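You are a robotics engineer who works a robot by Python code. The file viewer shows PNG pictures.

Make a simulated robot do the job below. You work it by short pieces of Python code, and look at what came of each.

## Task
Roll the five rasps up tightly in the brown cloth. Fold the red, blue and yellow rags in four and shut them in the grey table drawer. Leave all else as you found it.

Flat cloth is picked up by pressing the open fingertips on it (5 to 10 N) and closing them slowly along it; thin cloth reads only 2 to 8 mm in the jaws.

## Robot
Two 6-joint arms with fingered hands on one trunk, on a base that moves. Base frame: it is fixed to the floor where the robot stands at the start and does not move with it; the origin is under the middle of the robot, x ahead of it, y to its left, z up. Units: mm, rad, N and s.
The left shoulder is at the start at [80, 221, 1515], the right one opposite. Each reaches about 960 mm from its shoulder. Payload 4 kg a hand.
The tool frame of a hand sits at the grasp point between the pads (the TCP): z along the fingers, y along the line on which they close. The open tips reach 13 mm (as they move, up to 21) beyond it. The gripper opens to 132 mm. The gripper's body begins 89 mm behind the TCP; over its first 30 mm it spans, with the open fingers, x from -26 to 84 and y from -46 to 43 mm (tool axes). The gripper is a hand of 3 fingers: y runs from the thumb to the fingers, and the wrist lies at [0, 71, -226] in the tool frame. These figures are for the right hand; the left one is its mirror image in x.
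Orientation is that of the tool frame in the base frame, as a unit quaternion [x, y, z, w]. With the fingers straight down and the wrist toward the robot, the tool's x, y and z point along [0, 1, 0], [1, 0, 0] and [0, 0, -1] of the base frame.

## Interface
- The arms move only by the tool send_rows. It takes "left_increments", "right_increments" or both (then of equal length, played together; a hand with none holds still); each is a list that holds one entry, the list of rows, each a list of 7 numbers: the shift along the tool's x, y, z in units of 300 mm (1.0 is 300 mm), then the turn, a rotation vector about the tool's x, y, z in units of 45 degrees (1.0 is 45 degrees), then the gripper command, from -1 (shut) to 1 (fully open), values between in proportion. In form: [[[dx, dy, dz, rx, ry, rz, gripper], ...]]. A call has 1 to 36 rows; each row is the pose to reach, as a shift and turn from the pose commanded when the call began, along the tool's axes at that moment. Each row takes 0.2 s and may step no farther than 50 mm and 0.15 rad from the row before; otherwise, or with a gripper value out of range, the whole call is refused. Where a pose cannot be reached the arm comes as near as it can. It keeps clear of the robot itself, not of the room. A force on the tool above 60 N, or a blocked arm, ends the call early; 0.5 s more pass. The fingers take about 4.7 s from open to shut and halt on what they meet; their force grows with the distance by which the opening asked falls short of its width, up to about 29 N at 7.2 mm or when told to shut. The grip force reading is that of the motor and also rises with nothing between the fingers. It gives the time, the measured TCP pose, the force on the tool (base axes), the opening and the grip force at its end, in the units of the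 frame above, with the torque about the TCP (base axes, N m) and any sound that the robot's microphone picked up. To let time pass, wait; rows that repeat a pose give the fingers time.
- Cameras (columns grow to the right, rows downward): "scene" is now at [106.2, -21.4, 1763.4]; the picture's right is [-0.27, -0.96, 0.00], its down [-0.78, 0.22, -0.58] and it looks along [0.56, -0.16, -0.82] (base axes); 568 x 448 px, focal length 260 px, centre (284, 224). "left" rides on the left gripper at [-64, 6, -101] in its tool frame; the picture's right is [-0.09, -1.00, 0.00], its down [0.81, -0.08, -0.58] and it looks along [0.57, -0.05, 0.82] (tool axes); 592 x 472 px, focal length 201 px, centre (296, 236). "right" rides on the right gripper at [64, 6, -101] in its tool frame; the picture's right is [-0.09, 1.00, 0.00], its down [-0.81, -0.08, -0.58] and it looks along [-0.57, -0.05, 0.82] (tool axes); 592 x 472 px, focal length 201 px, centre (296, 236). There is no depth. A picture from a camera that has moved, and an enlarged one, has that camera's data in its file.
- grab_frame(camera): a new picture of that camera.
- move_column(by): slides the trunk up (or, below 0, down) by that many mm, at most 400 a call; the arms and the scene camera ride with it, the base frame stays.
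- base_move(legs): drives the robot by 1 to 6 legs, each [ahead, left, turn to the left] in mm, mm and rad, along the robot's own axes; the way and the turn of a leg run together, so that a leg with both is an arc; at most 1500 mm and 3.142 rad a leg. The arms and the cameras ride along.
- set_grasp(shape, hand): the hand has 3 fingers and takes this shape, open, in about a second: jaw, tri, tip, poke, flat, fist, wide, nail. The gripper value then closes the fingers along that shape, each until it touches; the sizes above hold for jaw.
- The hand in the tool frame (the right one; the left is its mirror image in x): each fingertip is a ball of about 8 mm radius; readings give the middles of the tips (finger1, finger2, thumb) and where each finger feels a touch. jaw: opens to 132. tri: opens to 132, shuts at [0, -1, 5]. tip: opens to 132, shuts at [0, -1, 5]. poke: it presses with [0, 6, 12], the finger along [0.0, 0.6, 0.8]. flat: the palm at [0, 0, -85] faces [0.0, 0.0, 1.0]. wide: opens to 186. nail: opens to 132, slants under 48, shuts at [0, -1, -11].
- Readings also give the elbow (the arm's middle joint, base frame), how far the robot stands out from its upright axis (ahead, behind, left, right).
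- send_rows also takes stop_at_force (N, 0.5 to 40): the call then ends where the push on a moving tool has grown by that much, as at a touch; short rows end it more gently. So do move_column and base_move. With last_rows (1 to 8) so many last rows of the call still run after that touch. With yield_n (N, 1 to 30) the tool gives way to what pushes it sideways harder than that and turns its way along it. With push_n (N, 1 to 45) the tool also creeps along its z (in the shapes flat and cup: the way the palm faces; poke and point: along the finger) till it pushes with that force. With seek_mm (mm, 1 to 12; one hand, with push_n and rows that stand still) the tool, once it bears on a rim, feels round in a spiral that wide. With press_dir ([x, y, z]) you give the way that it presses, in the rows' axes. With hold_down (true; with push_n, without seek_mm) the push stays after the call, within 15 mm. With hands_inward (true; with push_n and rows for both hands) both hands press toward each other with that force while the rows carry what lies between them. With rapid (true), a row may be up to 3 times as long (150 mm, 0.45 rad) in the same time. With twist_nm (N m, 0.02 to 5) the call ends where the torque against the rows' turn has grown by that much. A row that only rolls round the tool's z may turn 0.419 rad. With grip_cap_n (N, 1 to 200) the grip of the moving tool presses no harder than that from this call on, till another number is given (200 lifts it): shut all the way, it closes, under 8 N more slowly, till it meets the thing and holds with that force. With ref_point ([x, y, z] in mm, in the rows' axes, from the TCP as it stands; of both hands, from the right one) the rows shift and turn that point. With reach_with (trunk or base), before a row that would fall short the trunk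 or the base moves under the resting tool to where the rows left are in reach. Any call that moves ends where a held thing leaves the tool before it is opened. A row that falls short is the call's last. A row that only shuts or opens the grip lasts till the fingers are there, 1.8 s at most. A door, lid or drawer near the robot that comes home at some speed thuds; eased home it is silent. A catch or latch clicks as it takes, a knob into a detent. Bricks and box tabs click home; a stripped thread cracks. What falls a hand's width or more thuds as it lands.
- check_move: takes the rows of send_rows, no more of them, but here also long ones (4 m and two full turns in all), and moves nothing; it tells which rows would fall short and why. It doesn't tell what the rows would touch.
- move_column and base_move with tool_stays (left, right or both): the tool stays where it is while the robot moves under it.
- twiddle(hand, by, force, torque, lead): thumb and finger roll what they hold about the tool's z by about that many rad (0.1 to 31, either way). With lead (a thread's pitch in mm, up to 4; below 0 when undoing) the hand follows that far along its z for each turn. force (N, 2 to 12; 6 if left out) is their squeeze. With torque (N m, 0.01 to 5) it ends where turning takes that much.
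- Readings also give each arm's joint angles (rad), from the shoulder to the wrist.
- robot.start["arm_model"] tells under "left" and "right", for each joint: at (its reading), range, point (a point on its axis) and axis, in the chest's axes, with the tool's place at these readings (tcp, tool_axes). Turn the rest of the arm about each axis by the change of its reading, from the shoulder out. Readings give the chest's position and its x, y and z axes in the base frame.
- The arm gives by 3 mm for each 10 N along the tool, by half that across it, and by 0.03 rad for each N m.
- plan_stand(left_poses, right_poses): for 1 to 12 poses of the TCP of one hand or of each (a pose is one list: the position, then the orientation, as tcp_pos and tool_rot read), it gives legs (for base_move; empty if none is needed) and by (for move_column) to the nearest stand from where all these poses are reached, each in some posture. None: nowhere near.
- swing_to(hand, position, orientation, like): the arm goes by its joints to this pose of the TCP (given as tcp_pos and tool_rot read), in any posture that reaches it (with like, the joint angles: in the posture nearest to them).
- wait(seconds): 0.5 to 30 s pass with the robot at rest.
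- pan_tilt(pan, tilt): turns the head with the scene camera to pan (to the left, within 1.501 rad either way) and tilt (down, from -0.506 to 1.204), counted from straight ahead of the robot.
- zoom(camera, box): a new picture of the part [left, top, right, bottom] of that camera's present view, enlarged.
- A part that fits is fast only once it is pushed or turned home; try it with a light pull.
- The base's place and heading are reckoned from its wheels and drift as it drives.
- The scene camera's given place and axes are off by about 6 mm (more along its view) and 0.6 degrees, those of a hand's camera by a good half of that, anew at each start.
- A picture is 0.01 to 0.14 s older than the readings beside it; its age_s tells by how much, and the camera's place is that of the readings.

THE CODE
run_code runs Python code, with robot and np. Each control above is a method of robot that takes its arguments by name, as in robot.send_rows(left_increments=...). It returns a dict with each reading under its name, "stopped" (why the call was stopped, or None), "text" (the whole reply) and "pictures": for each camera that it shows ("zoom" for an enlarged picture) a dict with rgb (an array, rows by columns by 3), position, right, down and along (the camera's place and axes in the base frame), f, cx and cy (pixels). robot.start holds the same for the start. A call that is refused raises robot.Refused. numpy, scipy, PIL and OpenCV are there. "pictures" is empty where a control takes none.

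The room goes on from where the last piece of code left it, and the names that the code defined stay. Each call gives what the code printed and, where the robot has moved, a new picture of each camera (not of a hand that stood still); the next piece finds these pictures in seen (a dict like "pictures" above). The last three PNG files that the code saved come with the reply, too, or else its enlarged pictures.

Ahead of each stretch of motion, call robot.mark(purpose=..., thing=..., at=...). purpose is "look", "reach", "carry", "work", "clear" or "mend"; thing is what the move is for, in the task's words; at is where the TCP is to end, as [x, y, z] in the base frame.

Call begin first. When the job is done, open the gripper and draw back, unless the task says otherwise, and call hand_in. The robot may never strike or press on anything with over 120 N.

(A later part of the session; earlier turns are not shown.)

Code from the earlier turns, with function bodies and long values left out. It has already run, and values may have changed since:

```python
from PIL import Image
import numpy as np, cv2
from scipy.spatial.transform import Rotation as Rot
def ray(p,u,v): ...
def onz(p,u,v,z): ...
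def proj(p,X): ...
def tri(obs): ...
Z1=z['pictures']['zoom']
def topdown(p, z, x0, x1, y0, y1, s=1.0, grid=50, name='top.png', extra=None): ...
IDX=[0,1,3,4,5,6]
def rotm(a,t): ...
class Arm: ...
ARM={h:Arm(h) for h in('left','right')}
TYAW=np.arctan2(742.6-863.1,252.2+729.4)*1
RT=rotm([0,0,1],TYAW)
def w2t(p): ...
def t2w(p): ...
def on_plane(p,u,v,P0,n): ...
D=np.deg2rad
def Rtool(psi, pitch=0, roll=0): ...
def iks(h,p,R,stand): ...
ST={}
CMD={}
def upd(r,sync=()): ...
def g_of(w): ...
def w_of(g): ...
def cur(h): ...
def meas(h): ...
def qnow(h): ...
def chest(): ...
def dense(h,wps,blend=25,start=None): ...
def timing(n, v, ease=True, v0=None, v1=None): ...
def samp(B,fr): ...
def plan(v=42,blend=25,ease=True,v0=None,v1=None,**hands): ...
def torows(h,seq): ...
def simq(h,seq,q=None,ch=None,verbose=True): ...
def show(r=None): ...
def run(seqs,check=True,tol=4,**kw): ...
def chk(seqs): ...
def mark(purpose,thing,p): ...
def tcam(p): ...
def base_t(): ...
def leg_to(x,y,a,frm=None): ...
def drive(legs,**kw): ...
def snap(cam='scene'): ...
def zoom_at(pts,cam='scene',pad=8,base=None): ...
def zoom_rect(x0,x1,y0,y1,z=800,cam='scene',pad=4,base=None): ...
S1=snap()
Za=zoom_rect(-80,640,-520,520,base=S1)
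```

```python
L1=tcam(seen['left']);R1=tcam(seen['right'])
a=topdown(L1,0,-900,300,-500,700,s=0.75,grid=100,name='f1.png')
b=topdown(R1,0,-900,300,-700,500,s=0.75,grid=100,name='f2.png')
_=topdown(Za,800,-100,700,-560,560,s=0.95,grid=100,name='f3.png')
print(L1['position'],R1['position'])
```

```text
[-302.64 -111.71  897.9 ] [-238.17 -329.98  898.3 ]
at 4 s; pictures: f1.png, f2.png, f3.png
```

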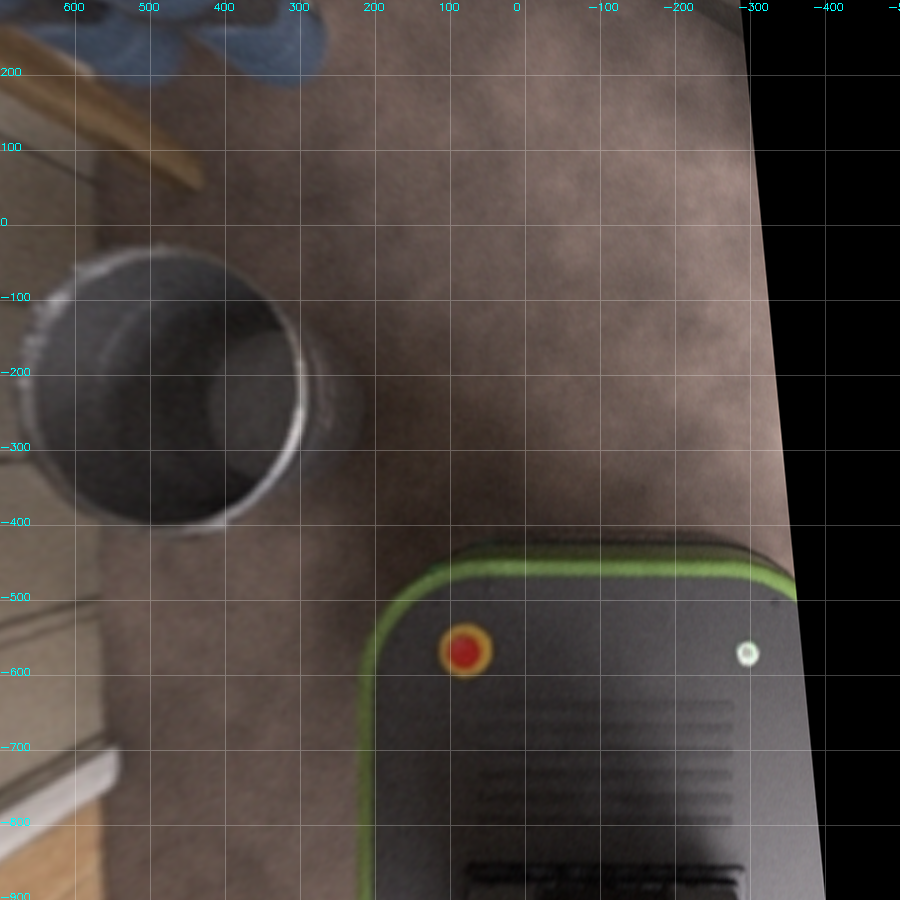

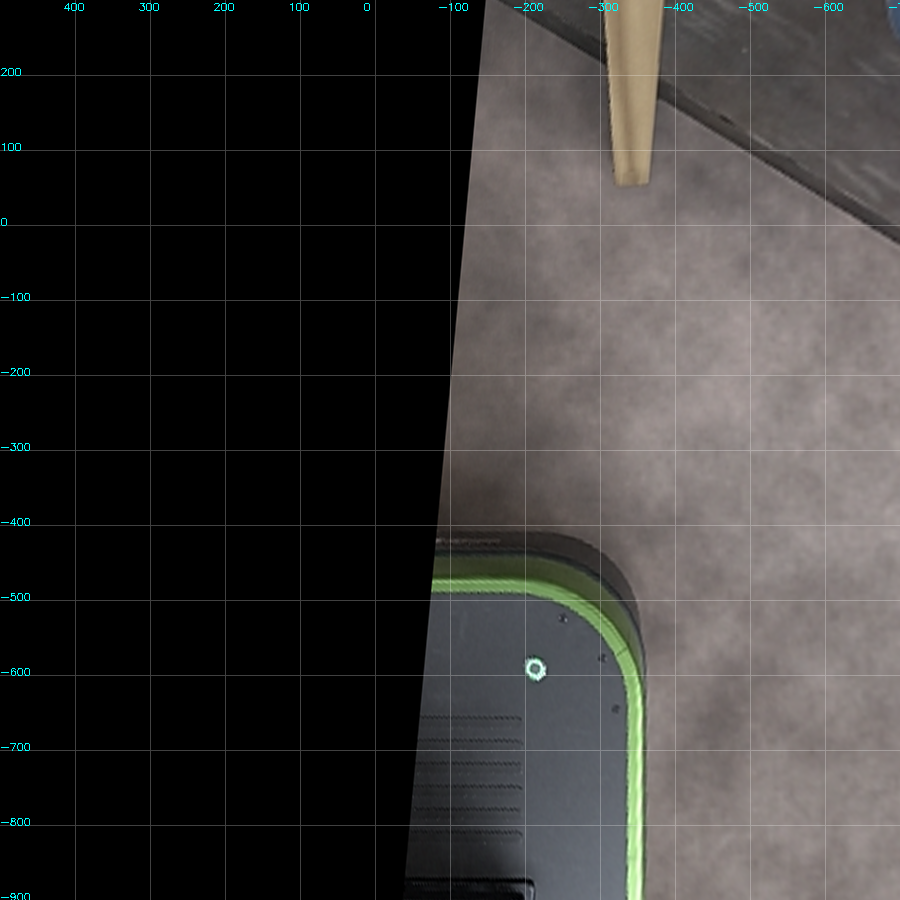

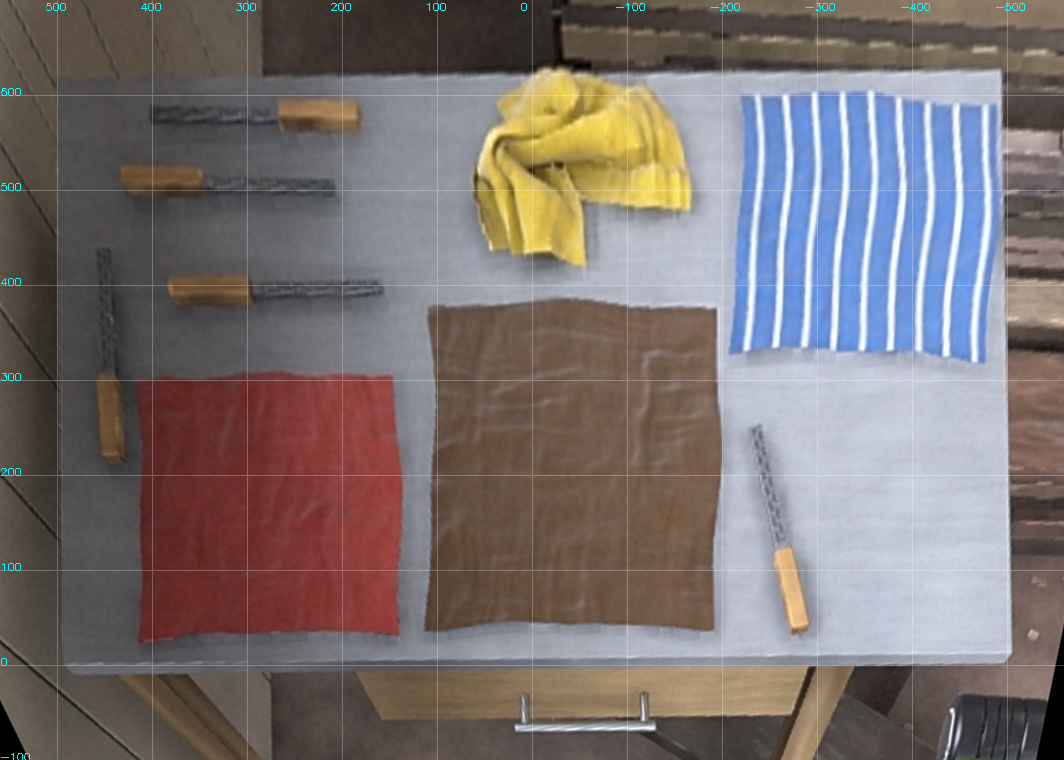

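```python
bx,by,_=base_t()
pl=[bx+410,by+330,935];pr=[bx+340,by-200,935]
sq=plan(left=[([bx+380,by+200,850],Rtool(70,-8),100),(pl,Rtool(150),62)],right=[([bx+380,by-250,850],Rtool(50,-8),100),(pr,Rtool(102),62)],blend=120)
chk(sq)
```

```text
left: rows 23 err 0.0 margins [1.39 0.92 0.62 2.16 0.05 0.88] maxdq 0.11 elbowz 1138 qend [ 0.47 -0.21  1.95  0.59 -1.36  2.13]
  right: rows 23 err 1.5 margins [1.54 0.82 0.52 2.15 0.   1.43] maxdq 0.07 elbowz 1138 qend [-0.33 -0.33  2.05 -0.71 -1.76 -1.57]
every row is in reach
left fingertips at the last pose, as now bent (base frame): [[544.0, 56.0, 931.0], [530.0, 37.0, 931.0], [656.0, -43.0, 932.0]]
right fingertips at the last pose, as now bent (base frame): [[444.0, -442.0, 930.0], [467.0, -440.0, 930.0], [469.0, -590.0, 931.0]]
at 4 s; pictures: scene
```

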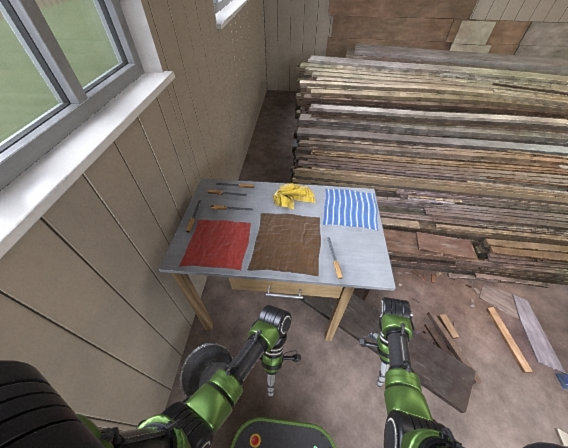

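```python
mark('reach','rasps',[215,225,935])
r=run(sq);show(r)
r=drive([leg_to(-205,-105,0)])
r=upd(robot.pan_tilt(pan=0.15,tilt=1.1))
S2=snap()
Zd=zoom_rect(360,620,140,480,base=S2)
Ze=zoom_rect(20,280,-340,-180,base=S2)
Zf=zoom_rect(400,640,-200,100,base=S2)
```

```text
left: rows 23 err 0.0 margins [1.39 0.92 0.62 2.16 0.05 0.88] maxdq 0.11 elbowz 1138 qend [ 0.47 -0.21  1.95  0.59 -1.36  2.13]
  right: rows 23 err 1.5 margins [1.54 0.82 0.52 2.15 0.   1.43] maxdq 0.07 elbowz 1138 qend [-0.33 -0.33  2.05 -0.71 -1.76 -1.57]
left: p [-235.1  213.9  935.6] z [ 0.  0. -1.] psi 149.7 w 61.6 gf 0.0 F [-0.5 -0.6  0. ] dcmd [-0.8 -0.1  0.6]
right: p [-304.7 -316.1  935.6] z [-0. -0. -1.] psi 102.0 w 61.9 gf 0.0 F [ 0.5 -0.4  0.1] dcmd [-0.4 -0.1  0.6]
t 9.9 stopped None
   | left joints allow a turn about the tool's z of: [1.047, -0.698]
   | right joints allow a turn about the tool's z of: [0.349, -1.222]
left: p [ 68.7 228.3 935.7] z [ 0.  0. -1.] psi 150.2 w 61.6 gf 0.1 F [-0.3  0.2 -0.1] dcmd [0. 0. 0.]
right: p [   3.6 -302.3  935.6] z [-0. -0. -1.] psi 102.5 w 61.9 gf 0.0 F [ 0.8 -0.2 -0.3] dcmd [0. 0. 0.]
t 16.5 stopped stopped in leg 1: the robot was blocked (the scanner: something stands in the base's way); the commanded pose is now the measured one
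   | stops so far: 1
   | stopped in leg 1: the robot was blocked (the scanner: something stands in the base's way); the commanded pose is now the measured one
base [-335.88 -100.27    0.01]
at 18 s; pictures: scene, right, left, 024_zoom.png, 025_zoom.png, 026_zoom.png
```

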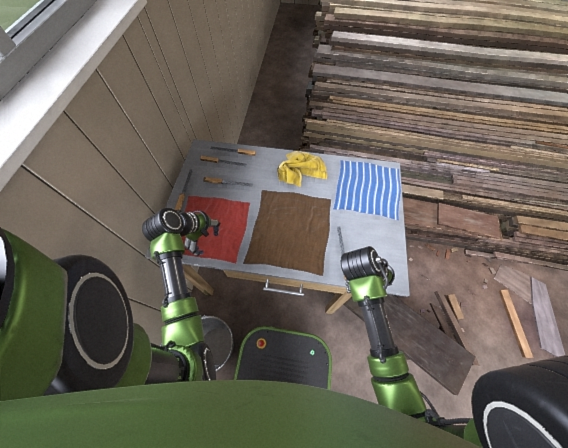

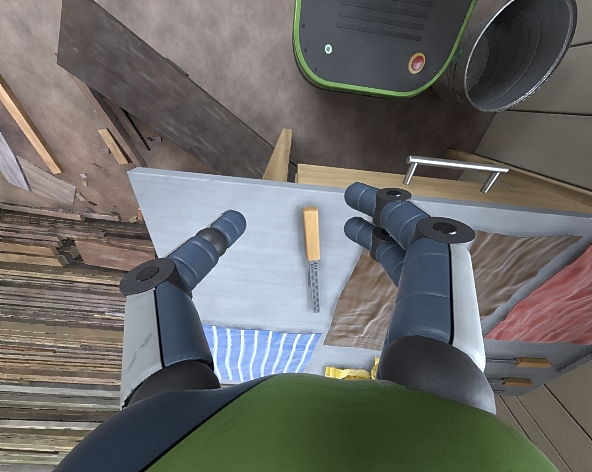

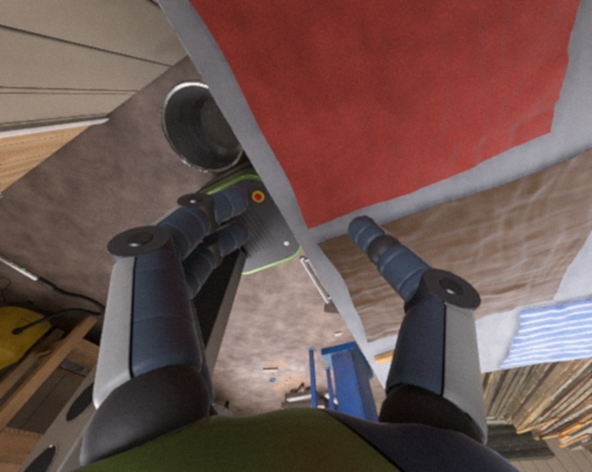

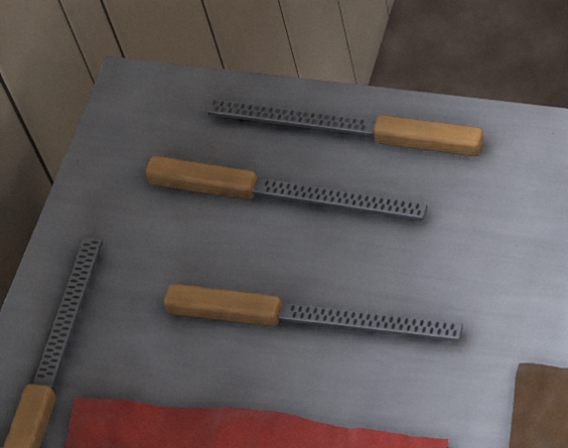

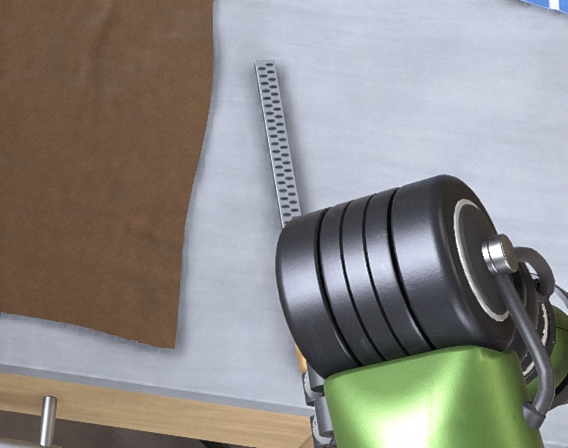

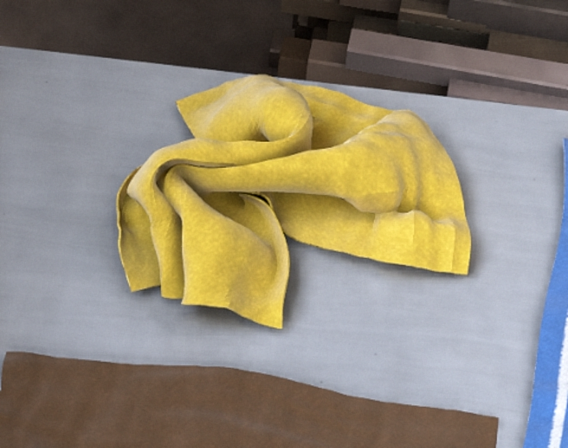

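```python
print(ST['text'])
r=robot.zoom(camera='right',box=[400,0,592,150]);Zg=tcam(r['pictures']['zoom'])
r=robot.zoom(camera='left',box=[140,60,320,290]);Zh=tcam(r['pictures']['zoom'])
r=robot.zoom(camera='scene',box=[170,290,350,400]);Zi=tcam(r['pictures']['zoom'])
```

```text
clock: 17.6
left_tcp_pos: [899.1, -20.4, 935.7]
left_tool_rot: [-0.448, 0.894, -0.001, 0.002]
left_contact_force: [-0.1, 0.1, -0.1]
left_ft_torque: [-0.03, -0.02, 0.0]
left_grip_width: 61.6
left_finger_force: 0.0
left_shape: jaw
left_fingertips: [[-12.2, 39.2, 5.5], [11.7, 39.5, 5.6], [0.4, -40.4, 3.8]]
left_joint angles: [0.478, -0.216, 0.0, 1.958, 0.592, -1.358, 2.117]
left_elbow: [520.0, -102.0, 1141.0]
right_tcp_pos: [769.8, -539.1, 935.6]
right_tool_rot: [-0.048, 0.999, 0.0, -0.002]
right_contact_force: [0.7, 0.1, 0.0]
right_ft_torque: [-0.01, 0.1, -0.02]
right_grip_width: 61.9
right_finger_force: 0.0
right_shape: jaw
right_fingertips: [[12.6, 39.3, 6.3], [-12.7, 39.9, 5.1], [-0.2, -39.7, 4.2]]
right_joint angles: [-0.33, -0.332, 0.0, 2.053, -0.707, -1.768, -1.576]
right_elbow: [427.0, -544.0, 1148.0]
trunk travel left (down, up): [-768.0, 72.0]
robot x, y, heading: [457.5, -297.2, -0.112]
stands out: [480.0, 290.0, 420.0, 310.0]
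chest position: [457.7, -296.5, 1515.0]
chest axes: [[0.9938, -0.111, -0.001], [0.111, 0.9938, -0.0002], [0.001, 0.0001, 1.0]]
head pan, tilt: [0.152, 1.1]
stops so far: 1
at 18 s; pictures: 028_zoom.png, 029_zoom.png, 030_zoom.png
```

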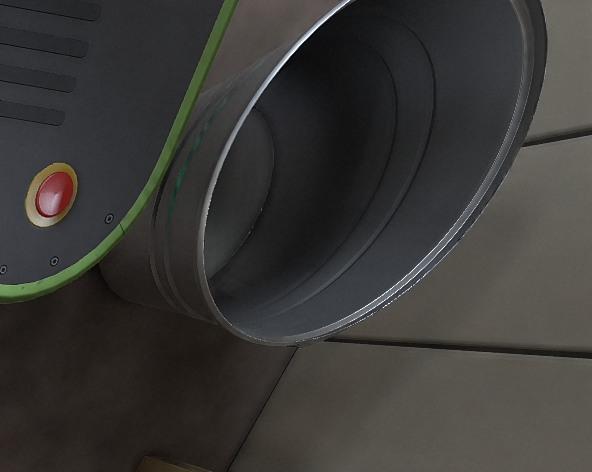

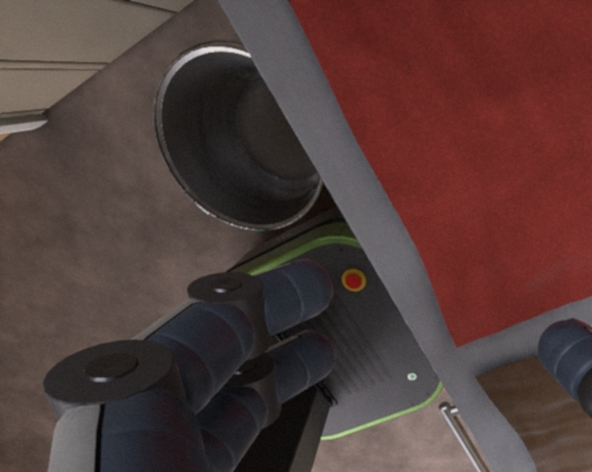

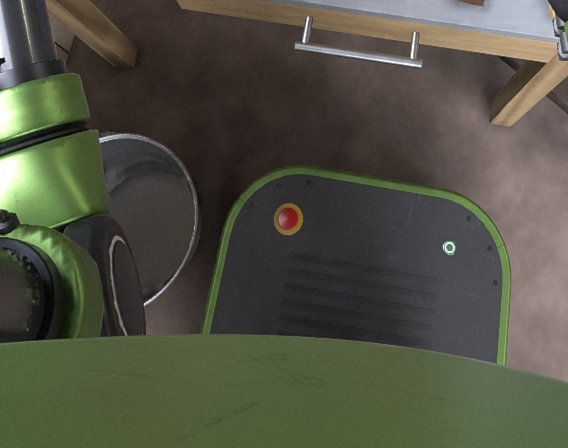

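```python
a=topdown(Zi,230,-500,200,-500,450,s=1,grid=50,name='f1.png')
a=topdown(Zi,0,-500,200,-500,550,s=1,grid=50,name='f2.png')
print(tri([(Zi,296,47),(Za,268,332)]),tri([(Zi,422,66),(Za,347,339)]))
for sz in (1300,1250,1200):
  for pit in (0,-15,-25):
    print(sz,pit,[np.round(q,2).tolist() for q in iks('left',[570,255,808],Rtool(180,pit),(-336,-100,sz))][:1],[np.round(q,2).tolist() for q in iks('left',[500,345,808],Rtool(180,pit),(-336,-100,sz))][:1],[np.round(q,2).tolist() for q in iks('left',[390,300,808],Rtool(180,pit),(-336,-100,sz))][:1])
```

```text
(array([-17.59,  28.8 , 706.73]), [np.float64(1.087522758939736), np.float64(1.0875227589397474)]) (array([ -14.12, -134.04,  701.49]), [np.float64(2.7551331354112754), np.float64(2.75513313541126)])
1300 0 [] [] [[0.3, 0.66, 1.03, 0.22, -1.03, 2.79]]
1300 -15 [] [] [[0.33, 0.48, 1.26, 0.36, -0.84, 2.7]]
1300 -25 [] [[0.36, 0.87, 0.49, 0.92, -0.41, 2.11]] [[0.35, 0.39, 1.34, 0.52, -0.68, 2.57]]
1250 0 [] [] [[0.3, 0.68, 1.15, 0.21, -1.16, 2.83]]
1250 -15 [] [[0.34, 0.98, 0.51, 0.49, -0.62, 2.53]] [[0.33, 0.5, 1.38, 0.33, -0.97, 2.76]]
1250 -25 [] [[0.36, 0.81, 0.77, 0.64, -0.56, 2.42]] [[0.35, 0.4, 1.46, 0.45, -0.81, 2.67]]
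1200 0 [] [] [[0.3, 0.71, 1.24, 0.2, -1.28, 2.85]]
1200 -15 [] [[0.34, 0.94, 0.73, 0.4, -0.78, 2.65]] [[0.33, 0.54, 1.47, 0.3, -1.09, 2.8]]
1200 -25 [[0.2, 1.05, 0.44, 0.47, -0.41, 2.62]] [[0.36, 0.8, 0.93, 0.52, -0.69, 2.57]] [[0.35, 0.44, 1.56, 0.4, -0.92, 2.74]]
at 18 s; pictures: f1.png, f2.png
```

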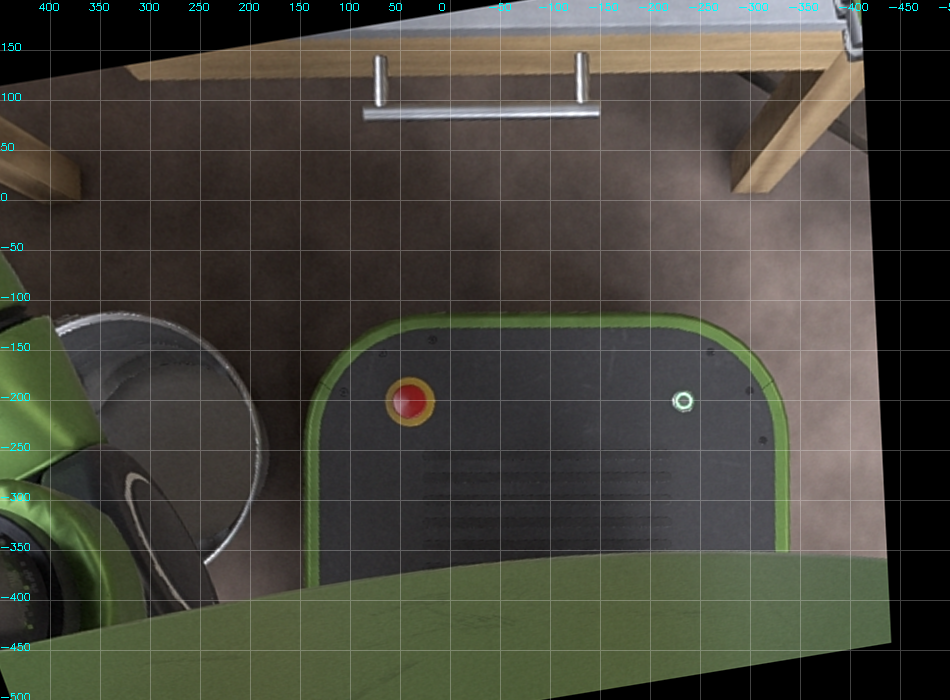

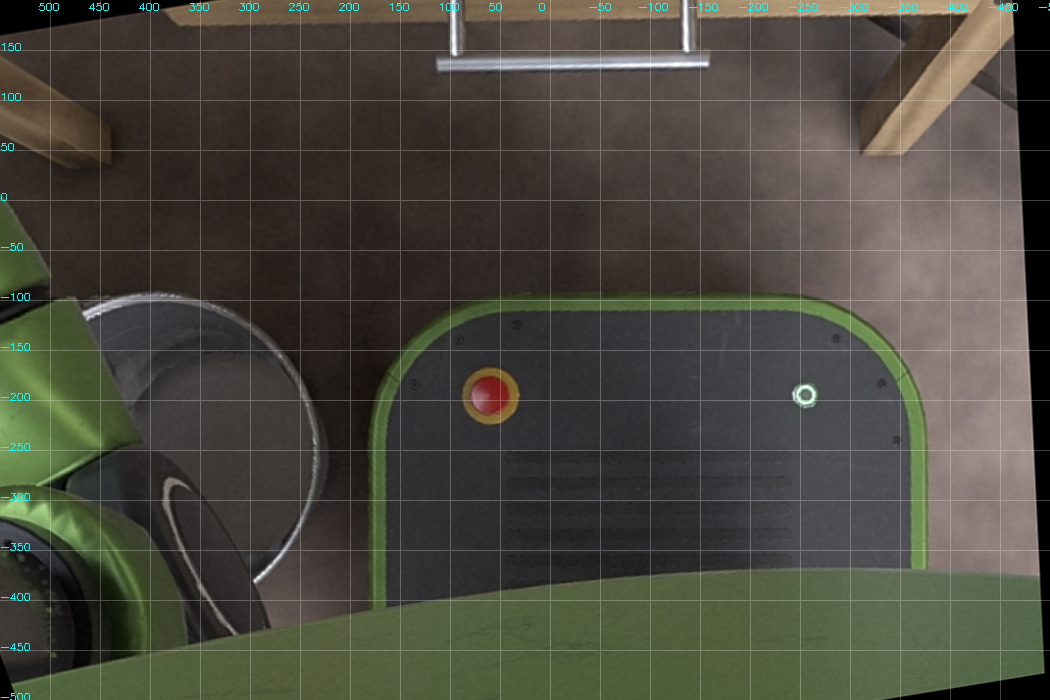

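```python
mark('reach','rasps',[190,197,935])
r=drive([leg_to(-212,-134,0)])
```

```text
left: p [202.7 190.3 935. ] z [ 0.  0. -1.] psi 149.7 w 61.6 gf 0.0 F [0.1 0.  0.3] dcmd [0. 0. 0.]
right: p [ 133.2 -339.7  934.8] z [-0.01  0.   -1.  ] psi 102.0 w 62.1 gf 0.0 F [ 0.7 -0.1 -0.4] dcmd [0. 0. 0.]
t 19.5 stopped None
   | stops so far: 1
base [-208.24 -128.93    0.  ]
at 20 s; pictures: scene, right, left
```

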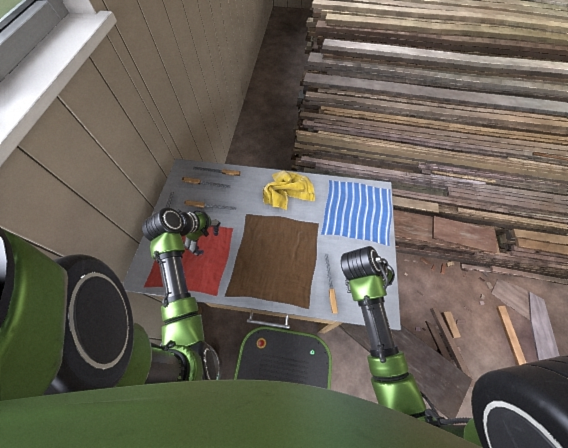

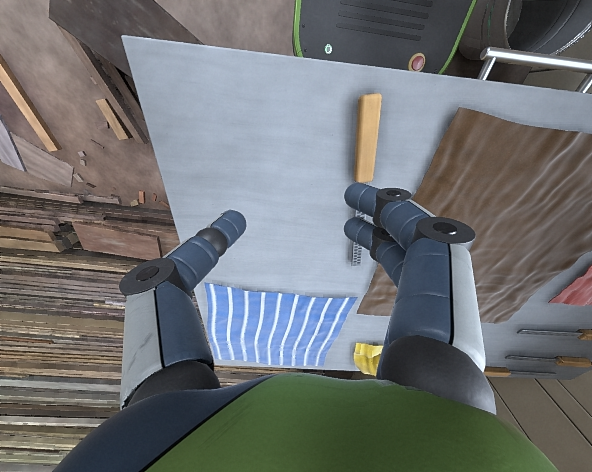

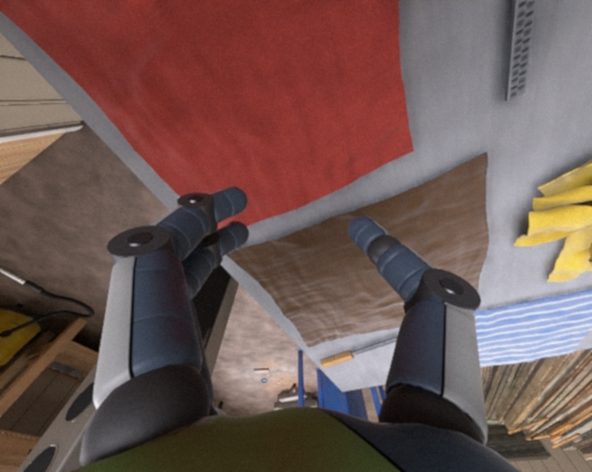

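```python
S3=snap();R3=snap('right');L3=snap('left')
E1=zoom_rect(20,260,-310,-210,base=S3)
E2=zoom_rect(20,140,-310,-240,cam='right',base=R3,pad=10)
E3=zoom_rect(360,620,140,480,base=S3)
```

```text
at 20 s; pictures: 036_zoom.png, 037_zoom.png, 038_zoom.png
```

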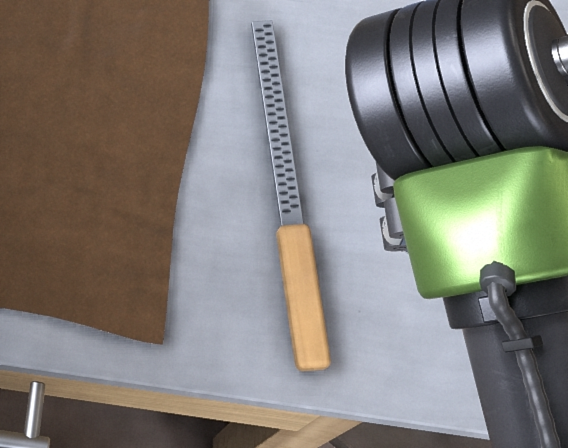

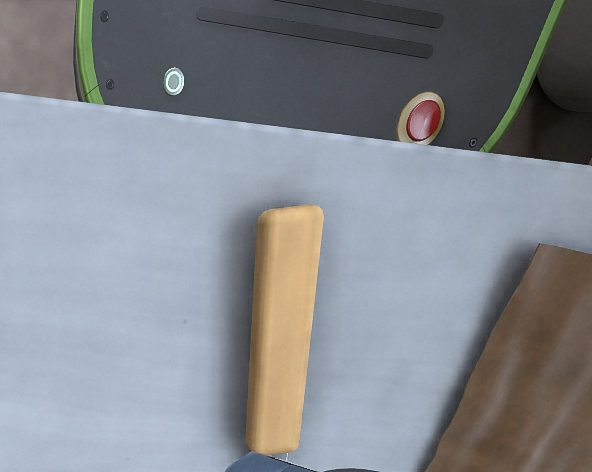

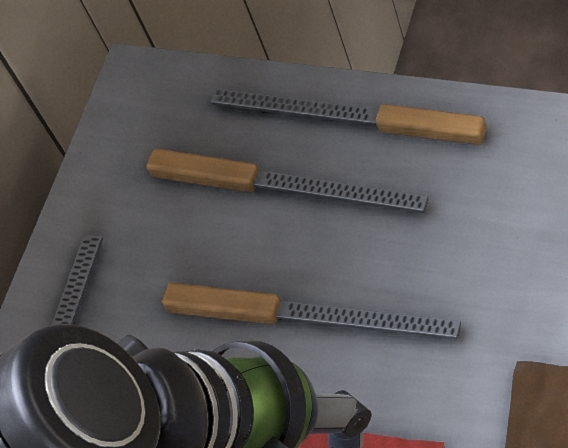

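```python
mark('reach','rasps',meas('left')[0])
r=upd(robot.move_column(by=-215,tool_stays='both'),('left','right'));show(r);print(ST['chest position'],ST['left_elbow'],ST['right_elbow'],ST['left_joint angles'],ST['right_joint angles'])
S4=snap();R4=snap('right');L4=snap('left')
E4=zoom_rect(360,620,140,480,base=S4)
E5=zoom_rect(400,640,-200,100,base=S4)
E6=zoom_rect(380,600,160,440,cam='right',base=R4,pad=6)
```

```text
left: p [200.8 190.8 936.1] z [ 0.  0. -1.] psi 149.8 w 61.6 gf 0.0 F [ 0.  -0.4  0. ] dcmd [0. 0. 0.]
right: p [ 131.6 -339.1  936.3] z [-0. -0. -1.] psi 102.0 w 62.1 gf 0.1 F [-0.6  0.7 -0.3] dcmd [0. 0. 0.]
t 21.6 stopped None
   | right hand out of reach, approached as far as the arm can: row 1
   | stops so far: 1
[581.9, -346.3, 1421.1] [664.0, -145.0, 1045.0] [568.0, -589.0, 1050.0] [0.478, -0.162, 0.0, 2.192, 0.578, -1.597, 2.276] [-0.332, -0.281, 0.0, 2.293, -0.77, -1.984, -1.78]
at 22 s; pictures: scene, 043_zoom.png, 044_zoom.png, 045_zoom.png
```

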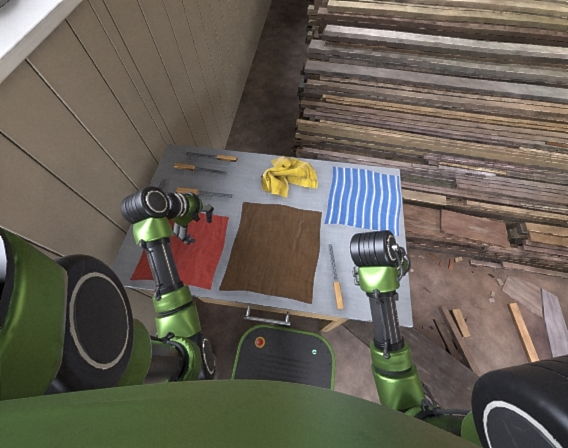

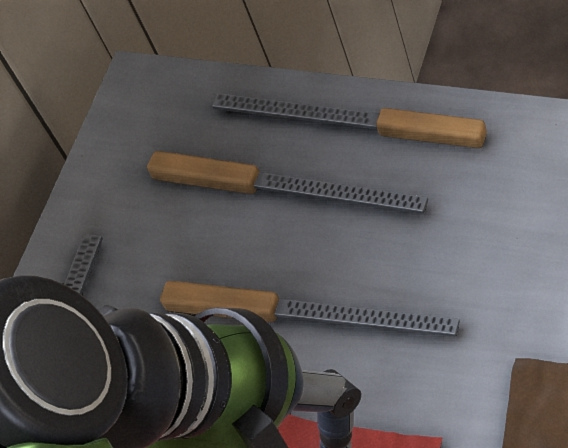

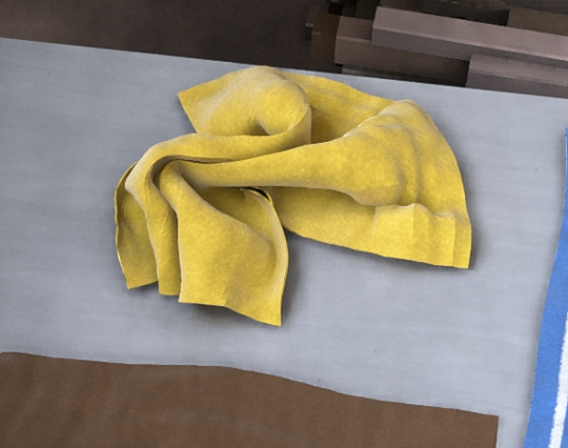

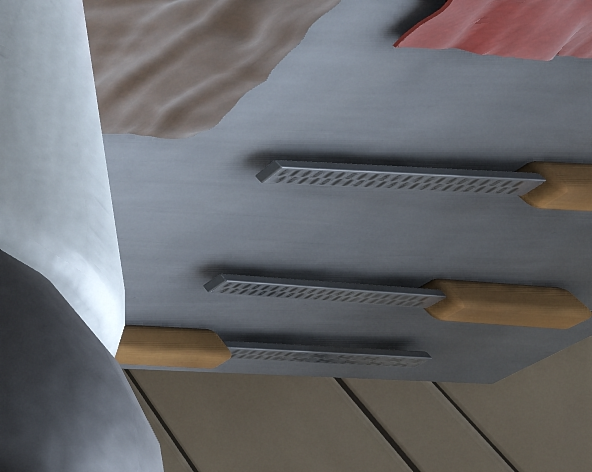

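```python
def td(p,z,x0,x1,y0,y1,s=3,grid=20): return topdown(p,z,x0,x1,y0,y1,s=s,grid=grid,name=None)
def save(name,*ims,ax=1):
    if ax==1:
        H=max(i.shape[0] for i in ims);ims=[np.pad(i,((0,H-i.shape[0]),(0,4),(0,0))) for i in ims]
    else:
        W=max(i.shape[1] for i in ims);ims=[np.pad(i,((0,4),(0,W-i.shape[1]),(0,0))) for i in ims]
    Image.fromarray(np.concatenate(ims,ax)).save(name)
save('a.png',td(E1,812,0,270,-320,-170),td(E2,812,0,270,-320,-170))
# brown near right corner
print(tri([(E1,163,344),(E2,539,243)]))
# rasp C blade tip top corners, scene vs right cam
print(tri([(E4,459,320),(E6,263,183)]),tri([(E4,458,333),(E6,280,167)]))
print('far left table corner',tri([(E4,113,53),(E6,493,383)]))
print('red far right corner',tri([(E4,441,437),(E6,395,46)]))
L4z=tcam(robot.zoom(camera='left',box=[380,0,592,170])['pictures']['zoom'])
save('b.png',td(E4,812,360,620,130,470,s=3))
save('c.png',L4z['rgb'],E6['rgb'])
```

```text
(array([  54.43, -187.77,  800.63]), [np.float64(5.684739287327921), np.float64(5.684739287327928)])
(array([415.3 , 160.18, 807.35]), [np.float64(3.408487295259747), np.float64(3.4084872952598526)]) (array([403.22, 158.5 , 807.25]), [np.float64(2.4426454512045535), np.float64(2.4426454512045535)])
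far left table corner (array([636.27, 512.55, 795.77]), [np.float64(3.923518471815463), np.float64(3.9235184718155316)])
red far right corner (array([321.41, 151.45, 800.71]), [np.float64(3.403253725333363), np.float64(3.403253725333297)])
at 22 s; pictures: a.png, b.png, c.png
```

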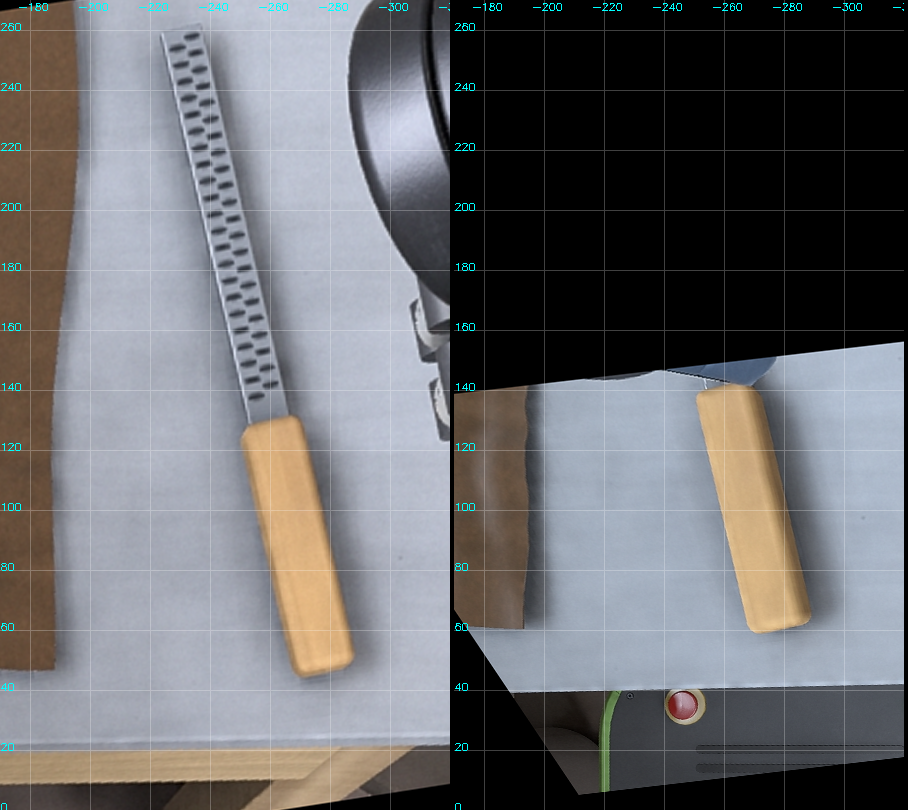

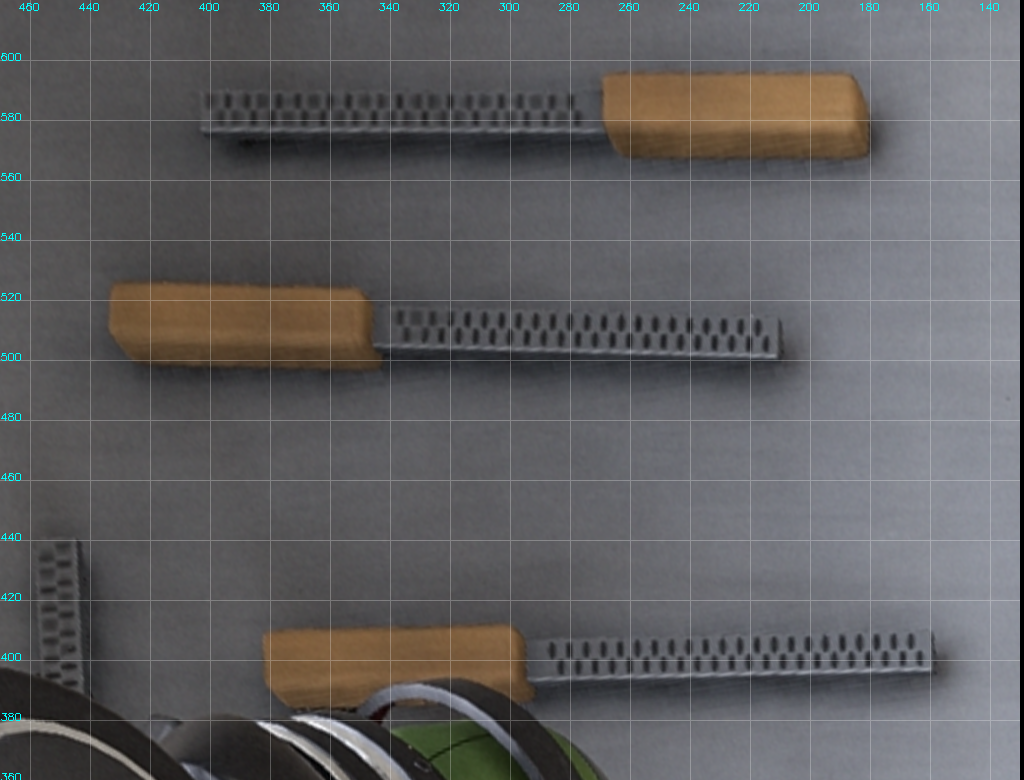

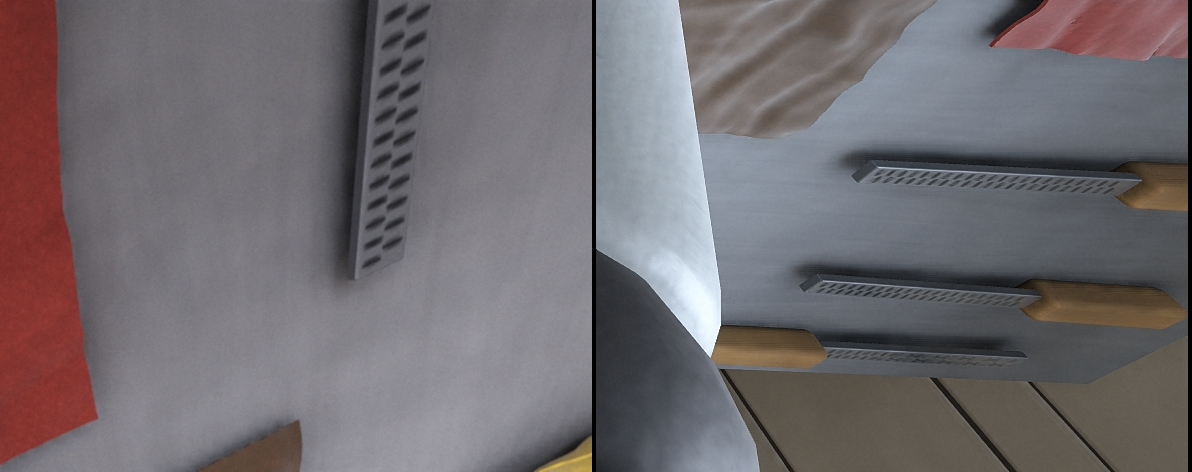

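```python
A1=zoom_rect(10,420,-210,170,base=S4)
A2=zoom_rect(0,650,-520,-180,base=S4)
A3=tcam(robot.zoom(camera='right',box=[100,20,400,380])['pictures']['zoom'])
A4=tcam(robot.zoom(camera='left',box=[210,200,400,400])['pictures']['zoom'])
A5=tcam(robot.zoom(camera='right',box=[340,80,592,340])['pictures']['zoom'])
save('a.png',A1['rgb'],A2['rgb']);save('b.png',A3['rgb'],A5['rgb']);save('c.png',A4['rgb'],L4z['rgb'])
```

```text
at 22 s; pictures: a.png, b.png, c.png
```

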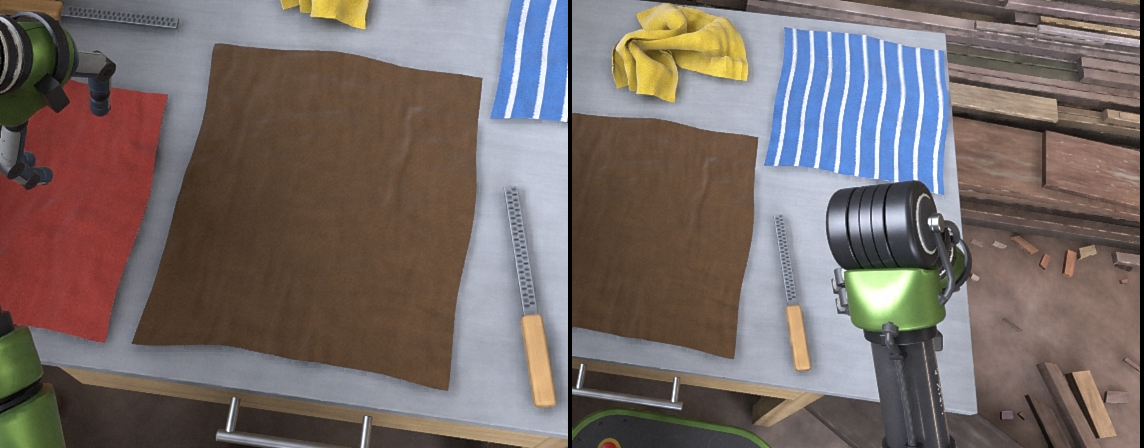

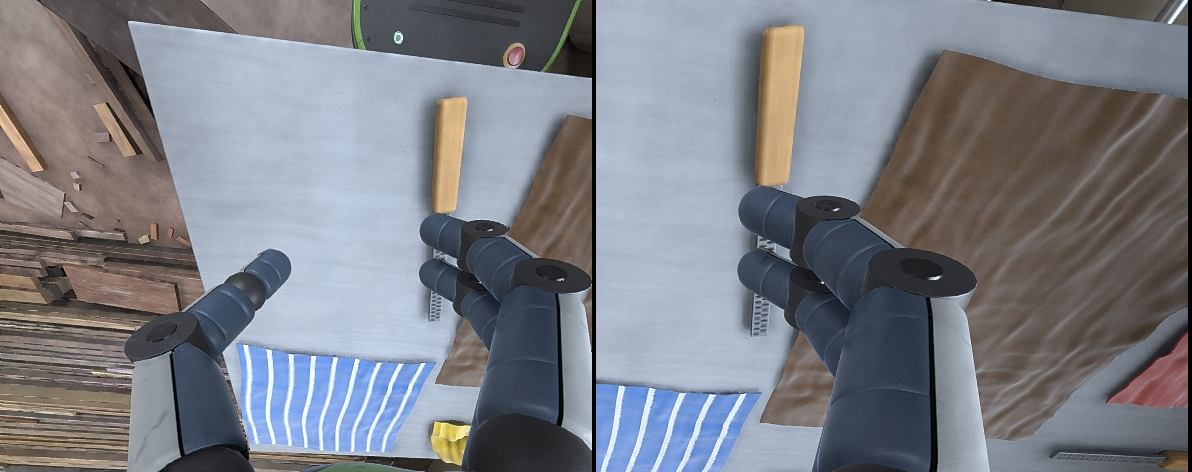

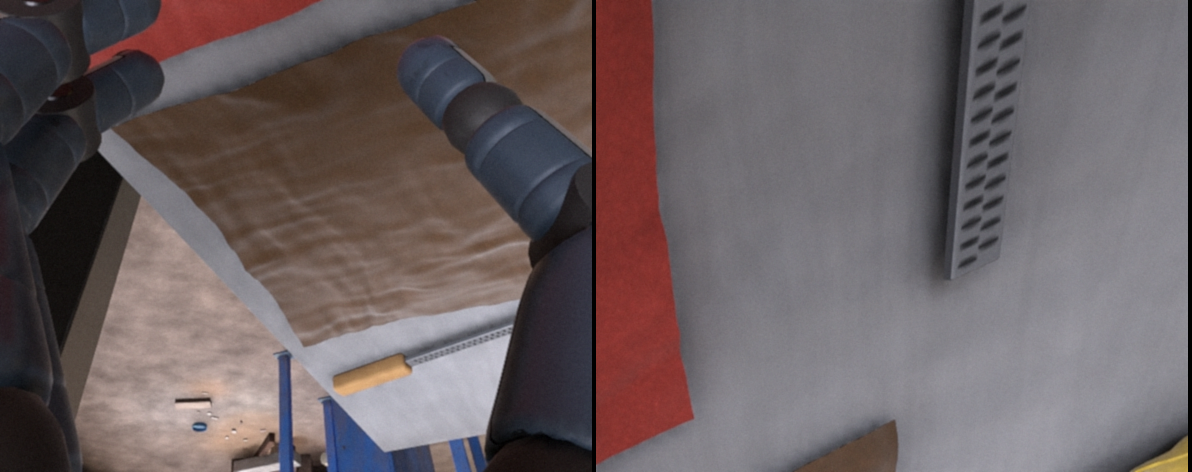

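```python
from scipy.optimize import least_squares
OBS={ # name: (z offset above table or None, [(camname,pic,u,v)])
'brNL':(2,[('scene',A1,133,344),('left',A4,114,120)]),
'brNR':(2,[('scene',A1,448,390),('left',A4,303,346),('right',A5,944-596,50)]),
'brFR':(2,[('scene',A1,482,78),('right',A5,761-596,423)]),
'brFL':(2,[('scene',A1,215,44),('left',L4z,895-596,421)]),
'rdFR':(2,[('scene',A1,167,94),('left',L4z,693-596,418),('right',E6,395,46)]),
'blNL':(2,[('scene',A1,491,118),('right',A5,761-596,393)]),
'blNR':(2,[('scene',A2,943-572,194),('right',A3,237,344)]),
'tbNR':(0,[('scene',A2,976-572,412),('right',A3,129,22),('left',A4,384,450)]),
'tbFL':(0,[('scene',E4,113,53),('right',E6,493,383)]),
'tbFR':(0,[('scene',A2,946-572,33)]),
'Ctip1':(None,[('scene',E4,459,320),('right',E6,263,183),('left',L4z,999-596,259)]),
'Ctip2':(None,[('scene',E4,458,333),('right',E6,280,167),('left',L4z,951-596,277)]),
}
def corr(p,c):
    q=dict(p);M=np.c_[p['right'],p['down'],p['along']];M2=M@Rot.from_rotvec(c[3:]).as_matrix()
    q['position']=p['position']+M@c[:3];q['right'],q['down'],q['along']=M2.T;return q
names=list(OBS);X0=[onz(o[1][0][1],*o[1][0][2:],800) for o in OBS.values()]
cams=['scene','left','right']
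def res(x):
    C={c:x[6*i:6*i+6] for i,c in enumerate(cams)};zt=x[18];X=x[19:].reshape(-1,3);out=[]
    for (zo,ob),P in zip(OBS.values(),X):
        for c,p,u,v in ob:
            q=corr(p,C[c]);out+=list((proj(q,P)-[u,v])/1.5)
        if zo is not None:out.append((P[2]-zt-zo)/(1.5 if zo else .3))
    for c in cams:
        k=1 if c=='scene' else .55
        out+=list(C[c][:3]/(k*np.array([4,4,7])))+list(C[c][3:]/(k*.007))
    return np.array(out)
sol=least_squares(res,np.r_[np.zeros(18),800,np.ravel(X0)],x_scale='jac')
print(sol.cost,np.abs(sol.fun).max());CAL={c:sol.x[6*i:6*i+6] for i,c in enumerate(cams)}
for c in cams:print(c,CAL[c][:3],np.degrees(CAL[c][3:]))
print('table z',sol.x[18],np.sqrt(np.diag(np.linalg.inv(sol.jac.T@sol.jac)))[18:22])
for n_,P in zip(names,sol.x[19:].reshape(-1,3)):print(n_,P)
```

```text
10.19685775264271 1.725694885605435
scene [-0.41 -2.3   6.61] [ 0.38 -0.02  0.02]
left [-0.3  -0.46  0.3 ] [-0.02  0.06 -0.09]
right [-0.59 -0.32 -2.98] [-0.05  0.04  0.13]
table z 801.0898394281028 [2.59 2.14 2.2  2.65]
brNL [ 55.45 118.23 801.81]
brNR [  57.51 -186.78  804.85]
brFR [ 399.61 -188.07  803.15]
brFL [397.57 114.9  803.43]
rdFR [324.22 150.84 804.83]
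blNL [ 351.11 -202.21  803.07]
blNR [ 344.18 -470.55  803.07]
tbNR [  41.72 -497.99  801.04]
tbFL [639.73 511.64 801.04]
tbFR [ 656.96 -490.06  801.09]
Ctip1 [420.18 162.04 810.37]
Ctip2 [407.85 162.01 808.96]
at 22 s; pictures: none, as the robot has not moved
```

```python
TO=t2w([34,3,0]);TYAW+=0.015;RT=rotm([0,0,1],TYAW);ZT=801.
def tcam(p,cam):
    q=dict(p);q['position']=w2t(p['position'])
    for k in('right','down','along'):q[k]=RT.T@np.array(p[k],float)
    q=corr(q,CAL[cam]);q['cam']=cam;return q
def snap(cam='scene'):
    return tcam(robot.grab_frame(camera=cam)['pictures'][cam],cam)
def zoom_box(cam,box): return tcam(robot.zoom(camera=cam,box=[int(b) for b in box])['pictures']['zoom'],cam)
def zoom_at(pts,cam='scene',pad=8,base=None):
    p=base or snap(cam);uv=np.array([proj(p,x) for x in pts]);H,W=p['rgb'].shape[:2]
    lo=uv.min(0)-pad;hi=uv.max(0)+pad
    return zoom_box(cam,[max(0,lo[0]),max(0,lo[1]),min(W,hi[0]),min(H,hi[1])])
print(base_t());show()
S5=snap()
F1=zoom_rect(330,590,130,470,base=S5);F2=zoom_rect(0,250,-330,-190,base=S5);F3=zoom_rect(0,380,-210,130,base=S5)
R5=snap('right');F4=zoom_rect(0,250,-310,-220,cam='right',base=R5);L5=snap('left')
save('a.png',td(F1,ZT+9,340,590,130,470))
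save('b.png',td(F2,ZT+12,0,250,-320,-200),td(F4,ZT+12,0,250,-320,-200),td(L5,ZT+9,290,420,90,240))
save('c.png',td(F3,ZT+2,-20,400,-220,150,s=2,grid=50))
```

```text
(np.float64(-244.39227901895495), np.float64(-128.30674072188887), np.float64(-0.011935767582000212))
left: p [169.6 185.3 936.1] z [ 0.  0. -1.] psi 149.0 w 61.6 gf 0.0 F [ 0.  -0.4  0. ] dcmd [0. 0. 0.]
right: p [  92.5 -343.5  936.3] z [-0. -0. -1.] psi 101.2 w 62.1 gf 0.1 F [-0.6  0.7 -0.3] dcmd [0. 0. 0.]
at 22 s; pictures: a.png, b.png, c.png
```

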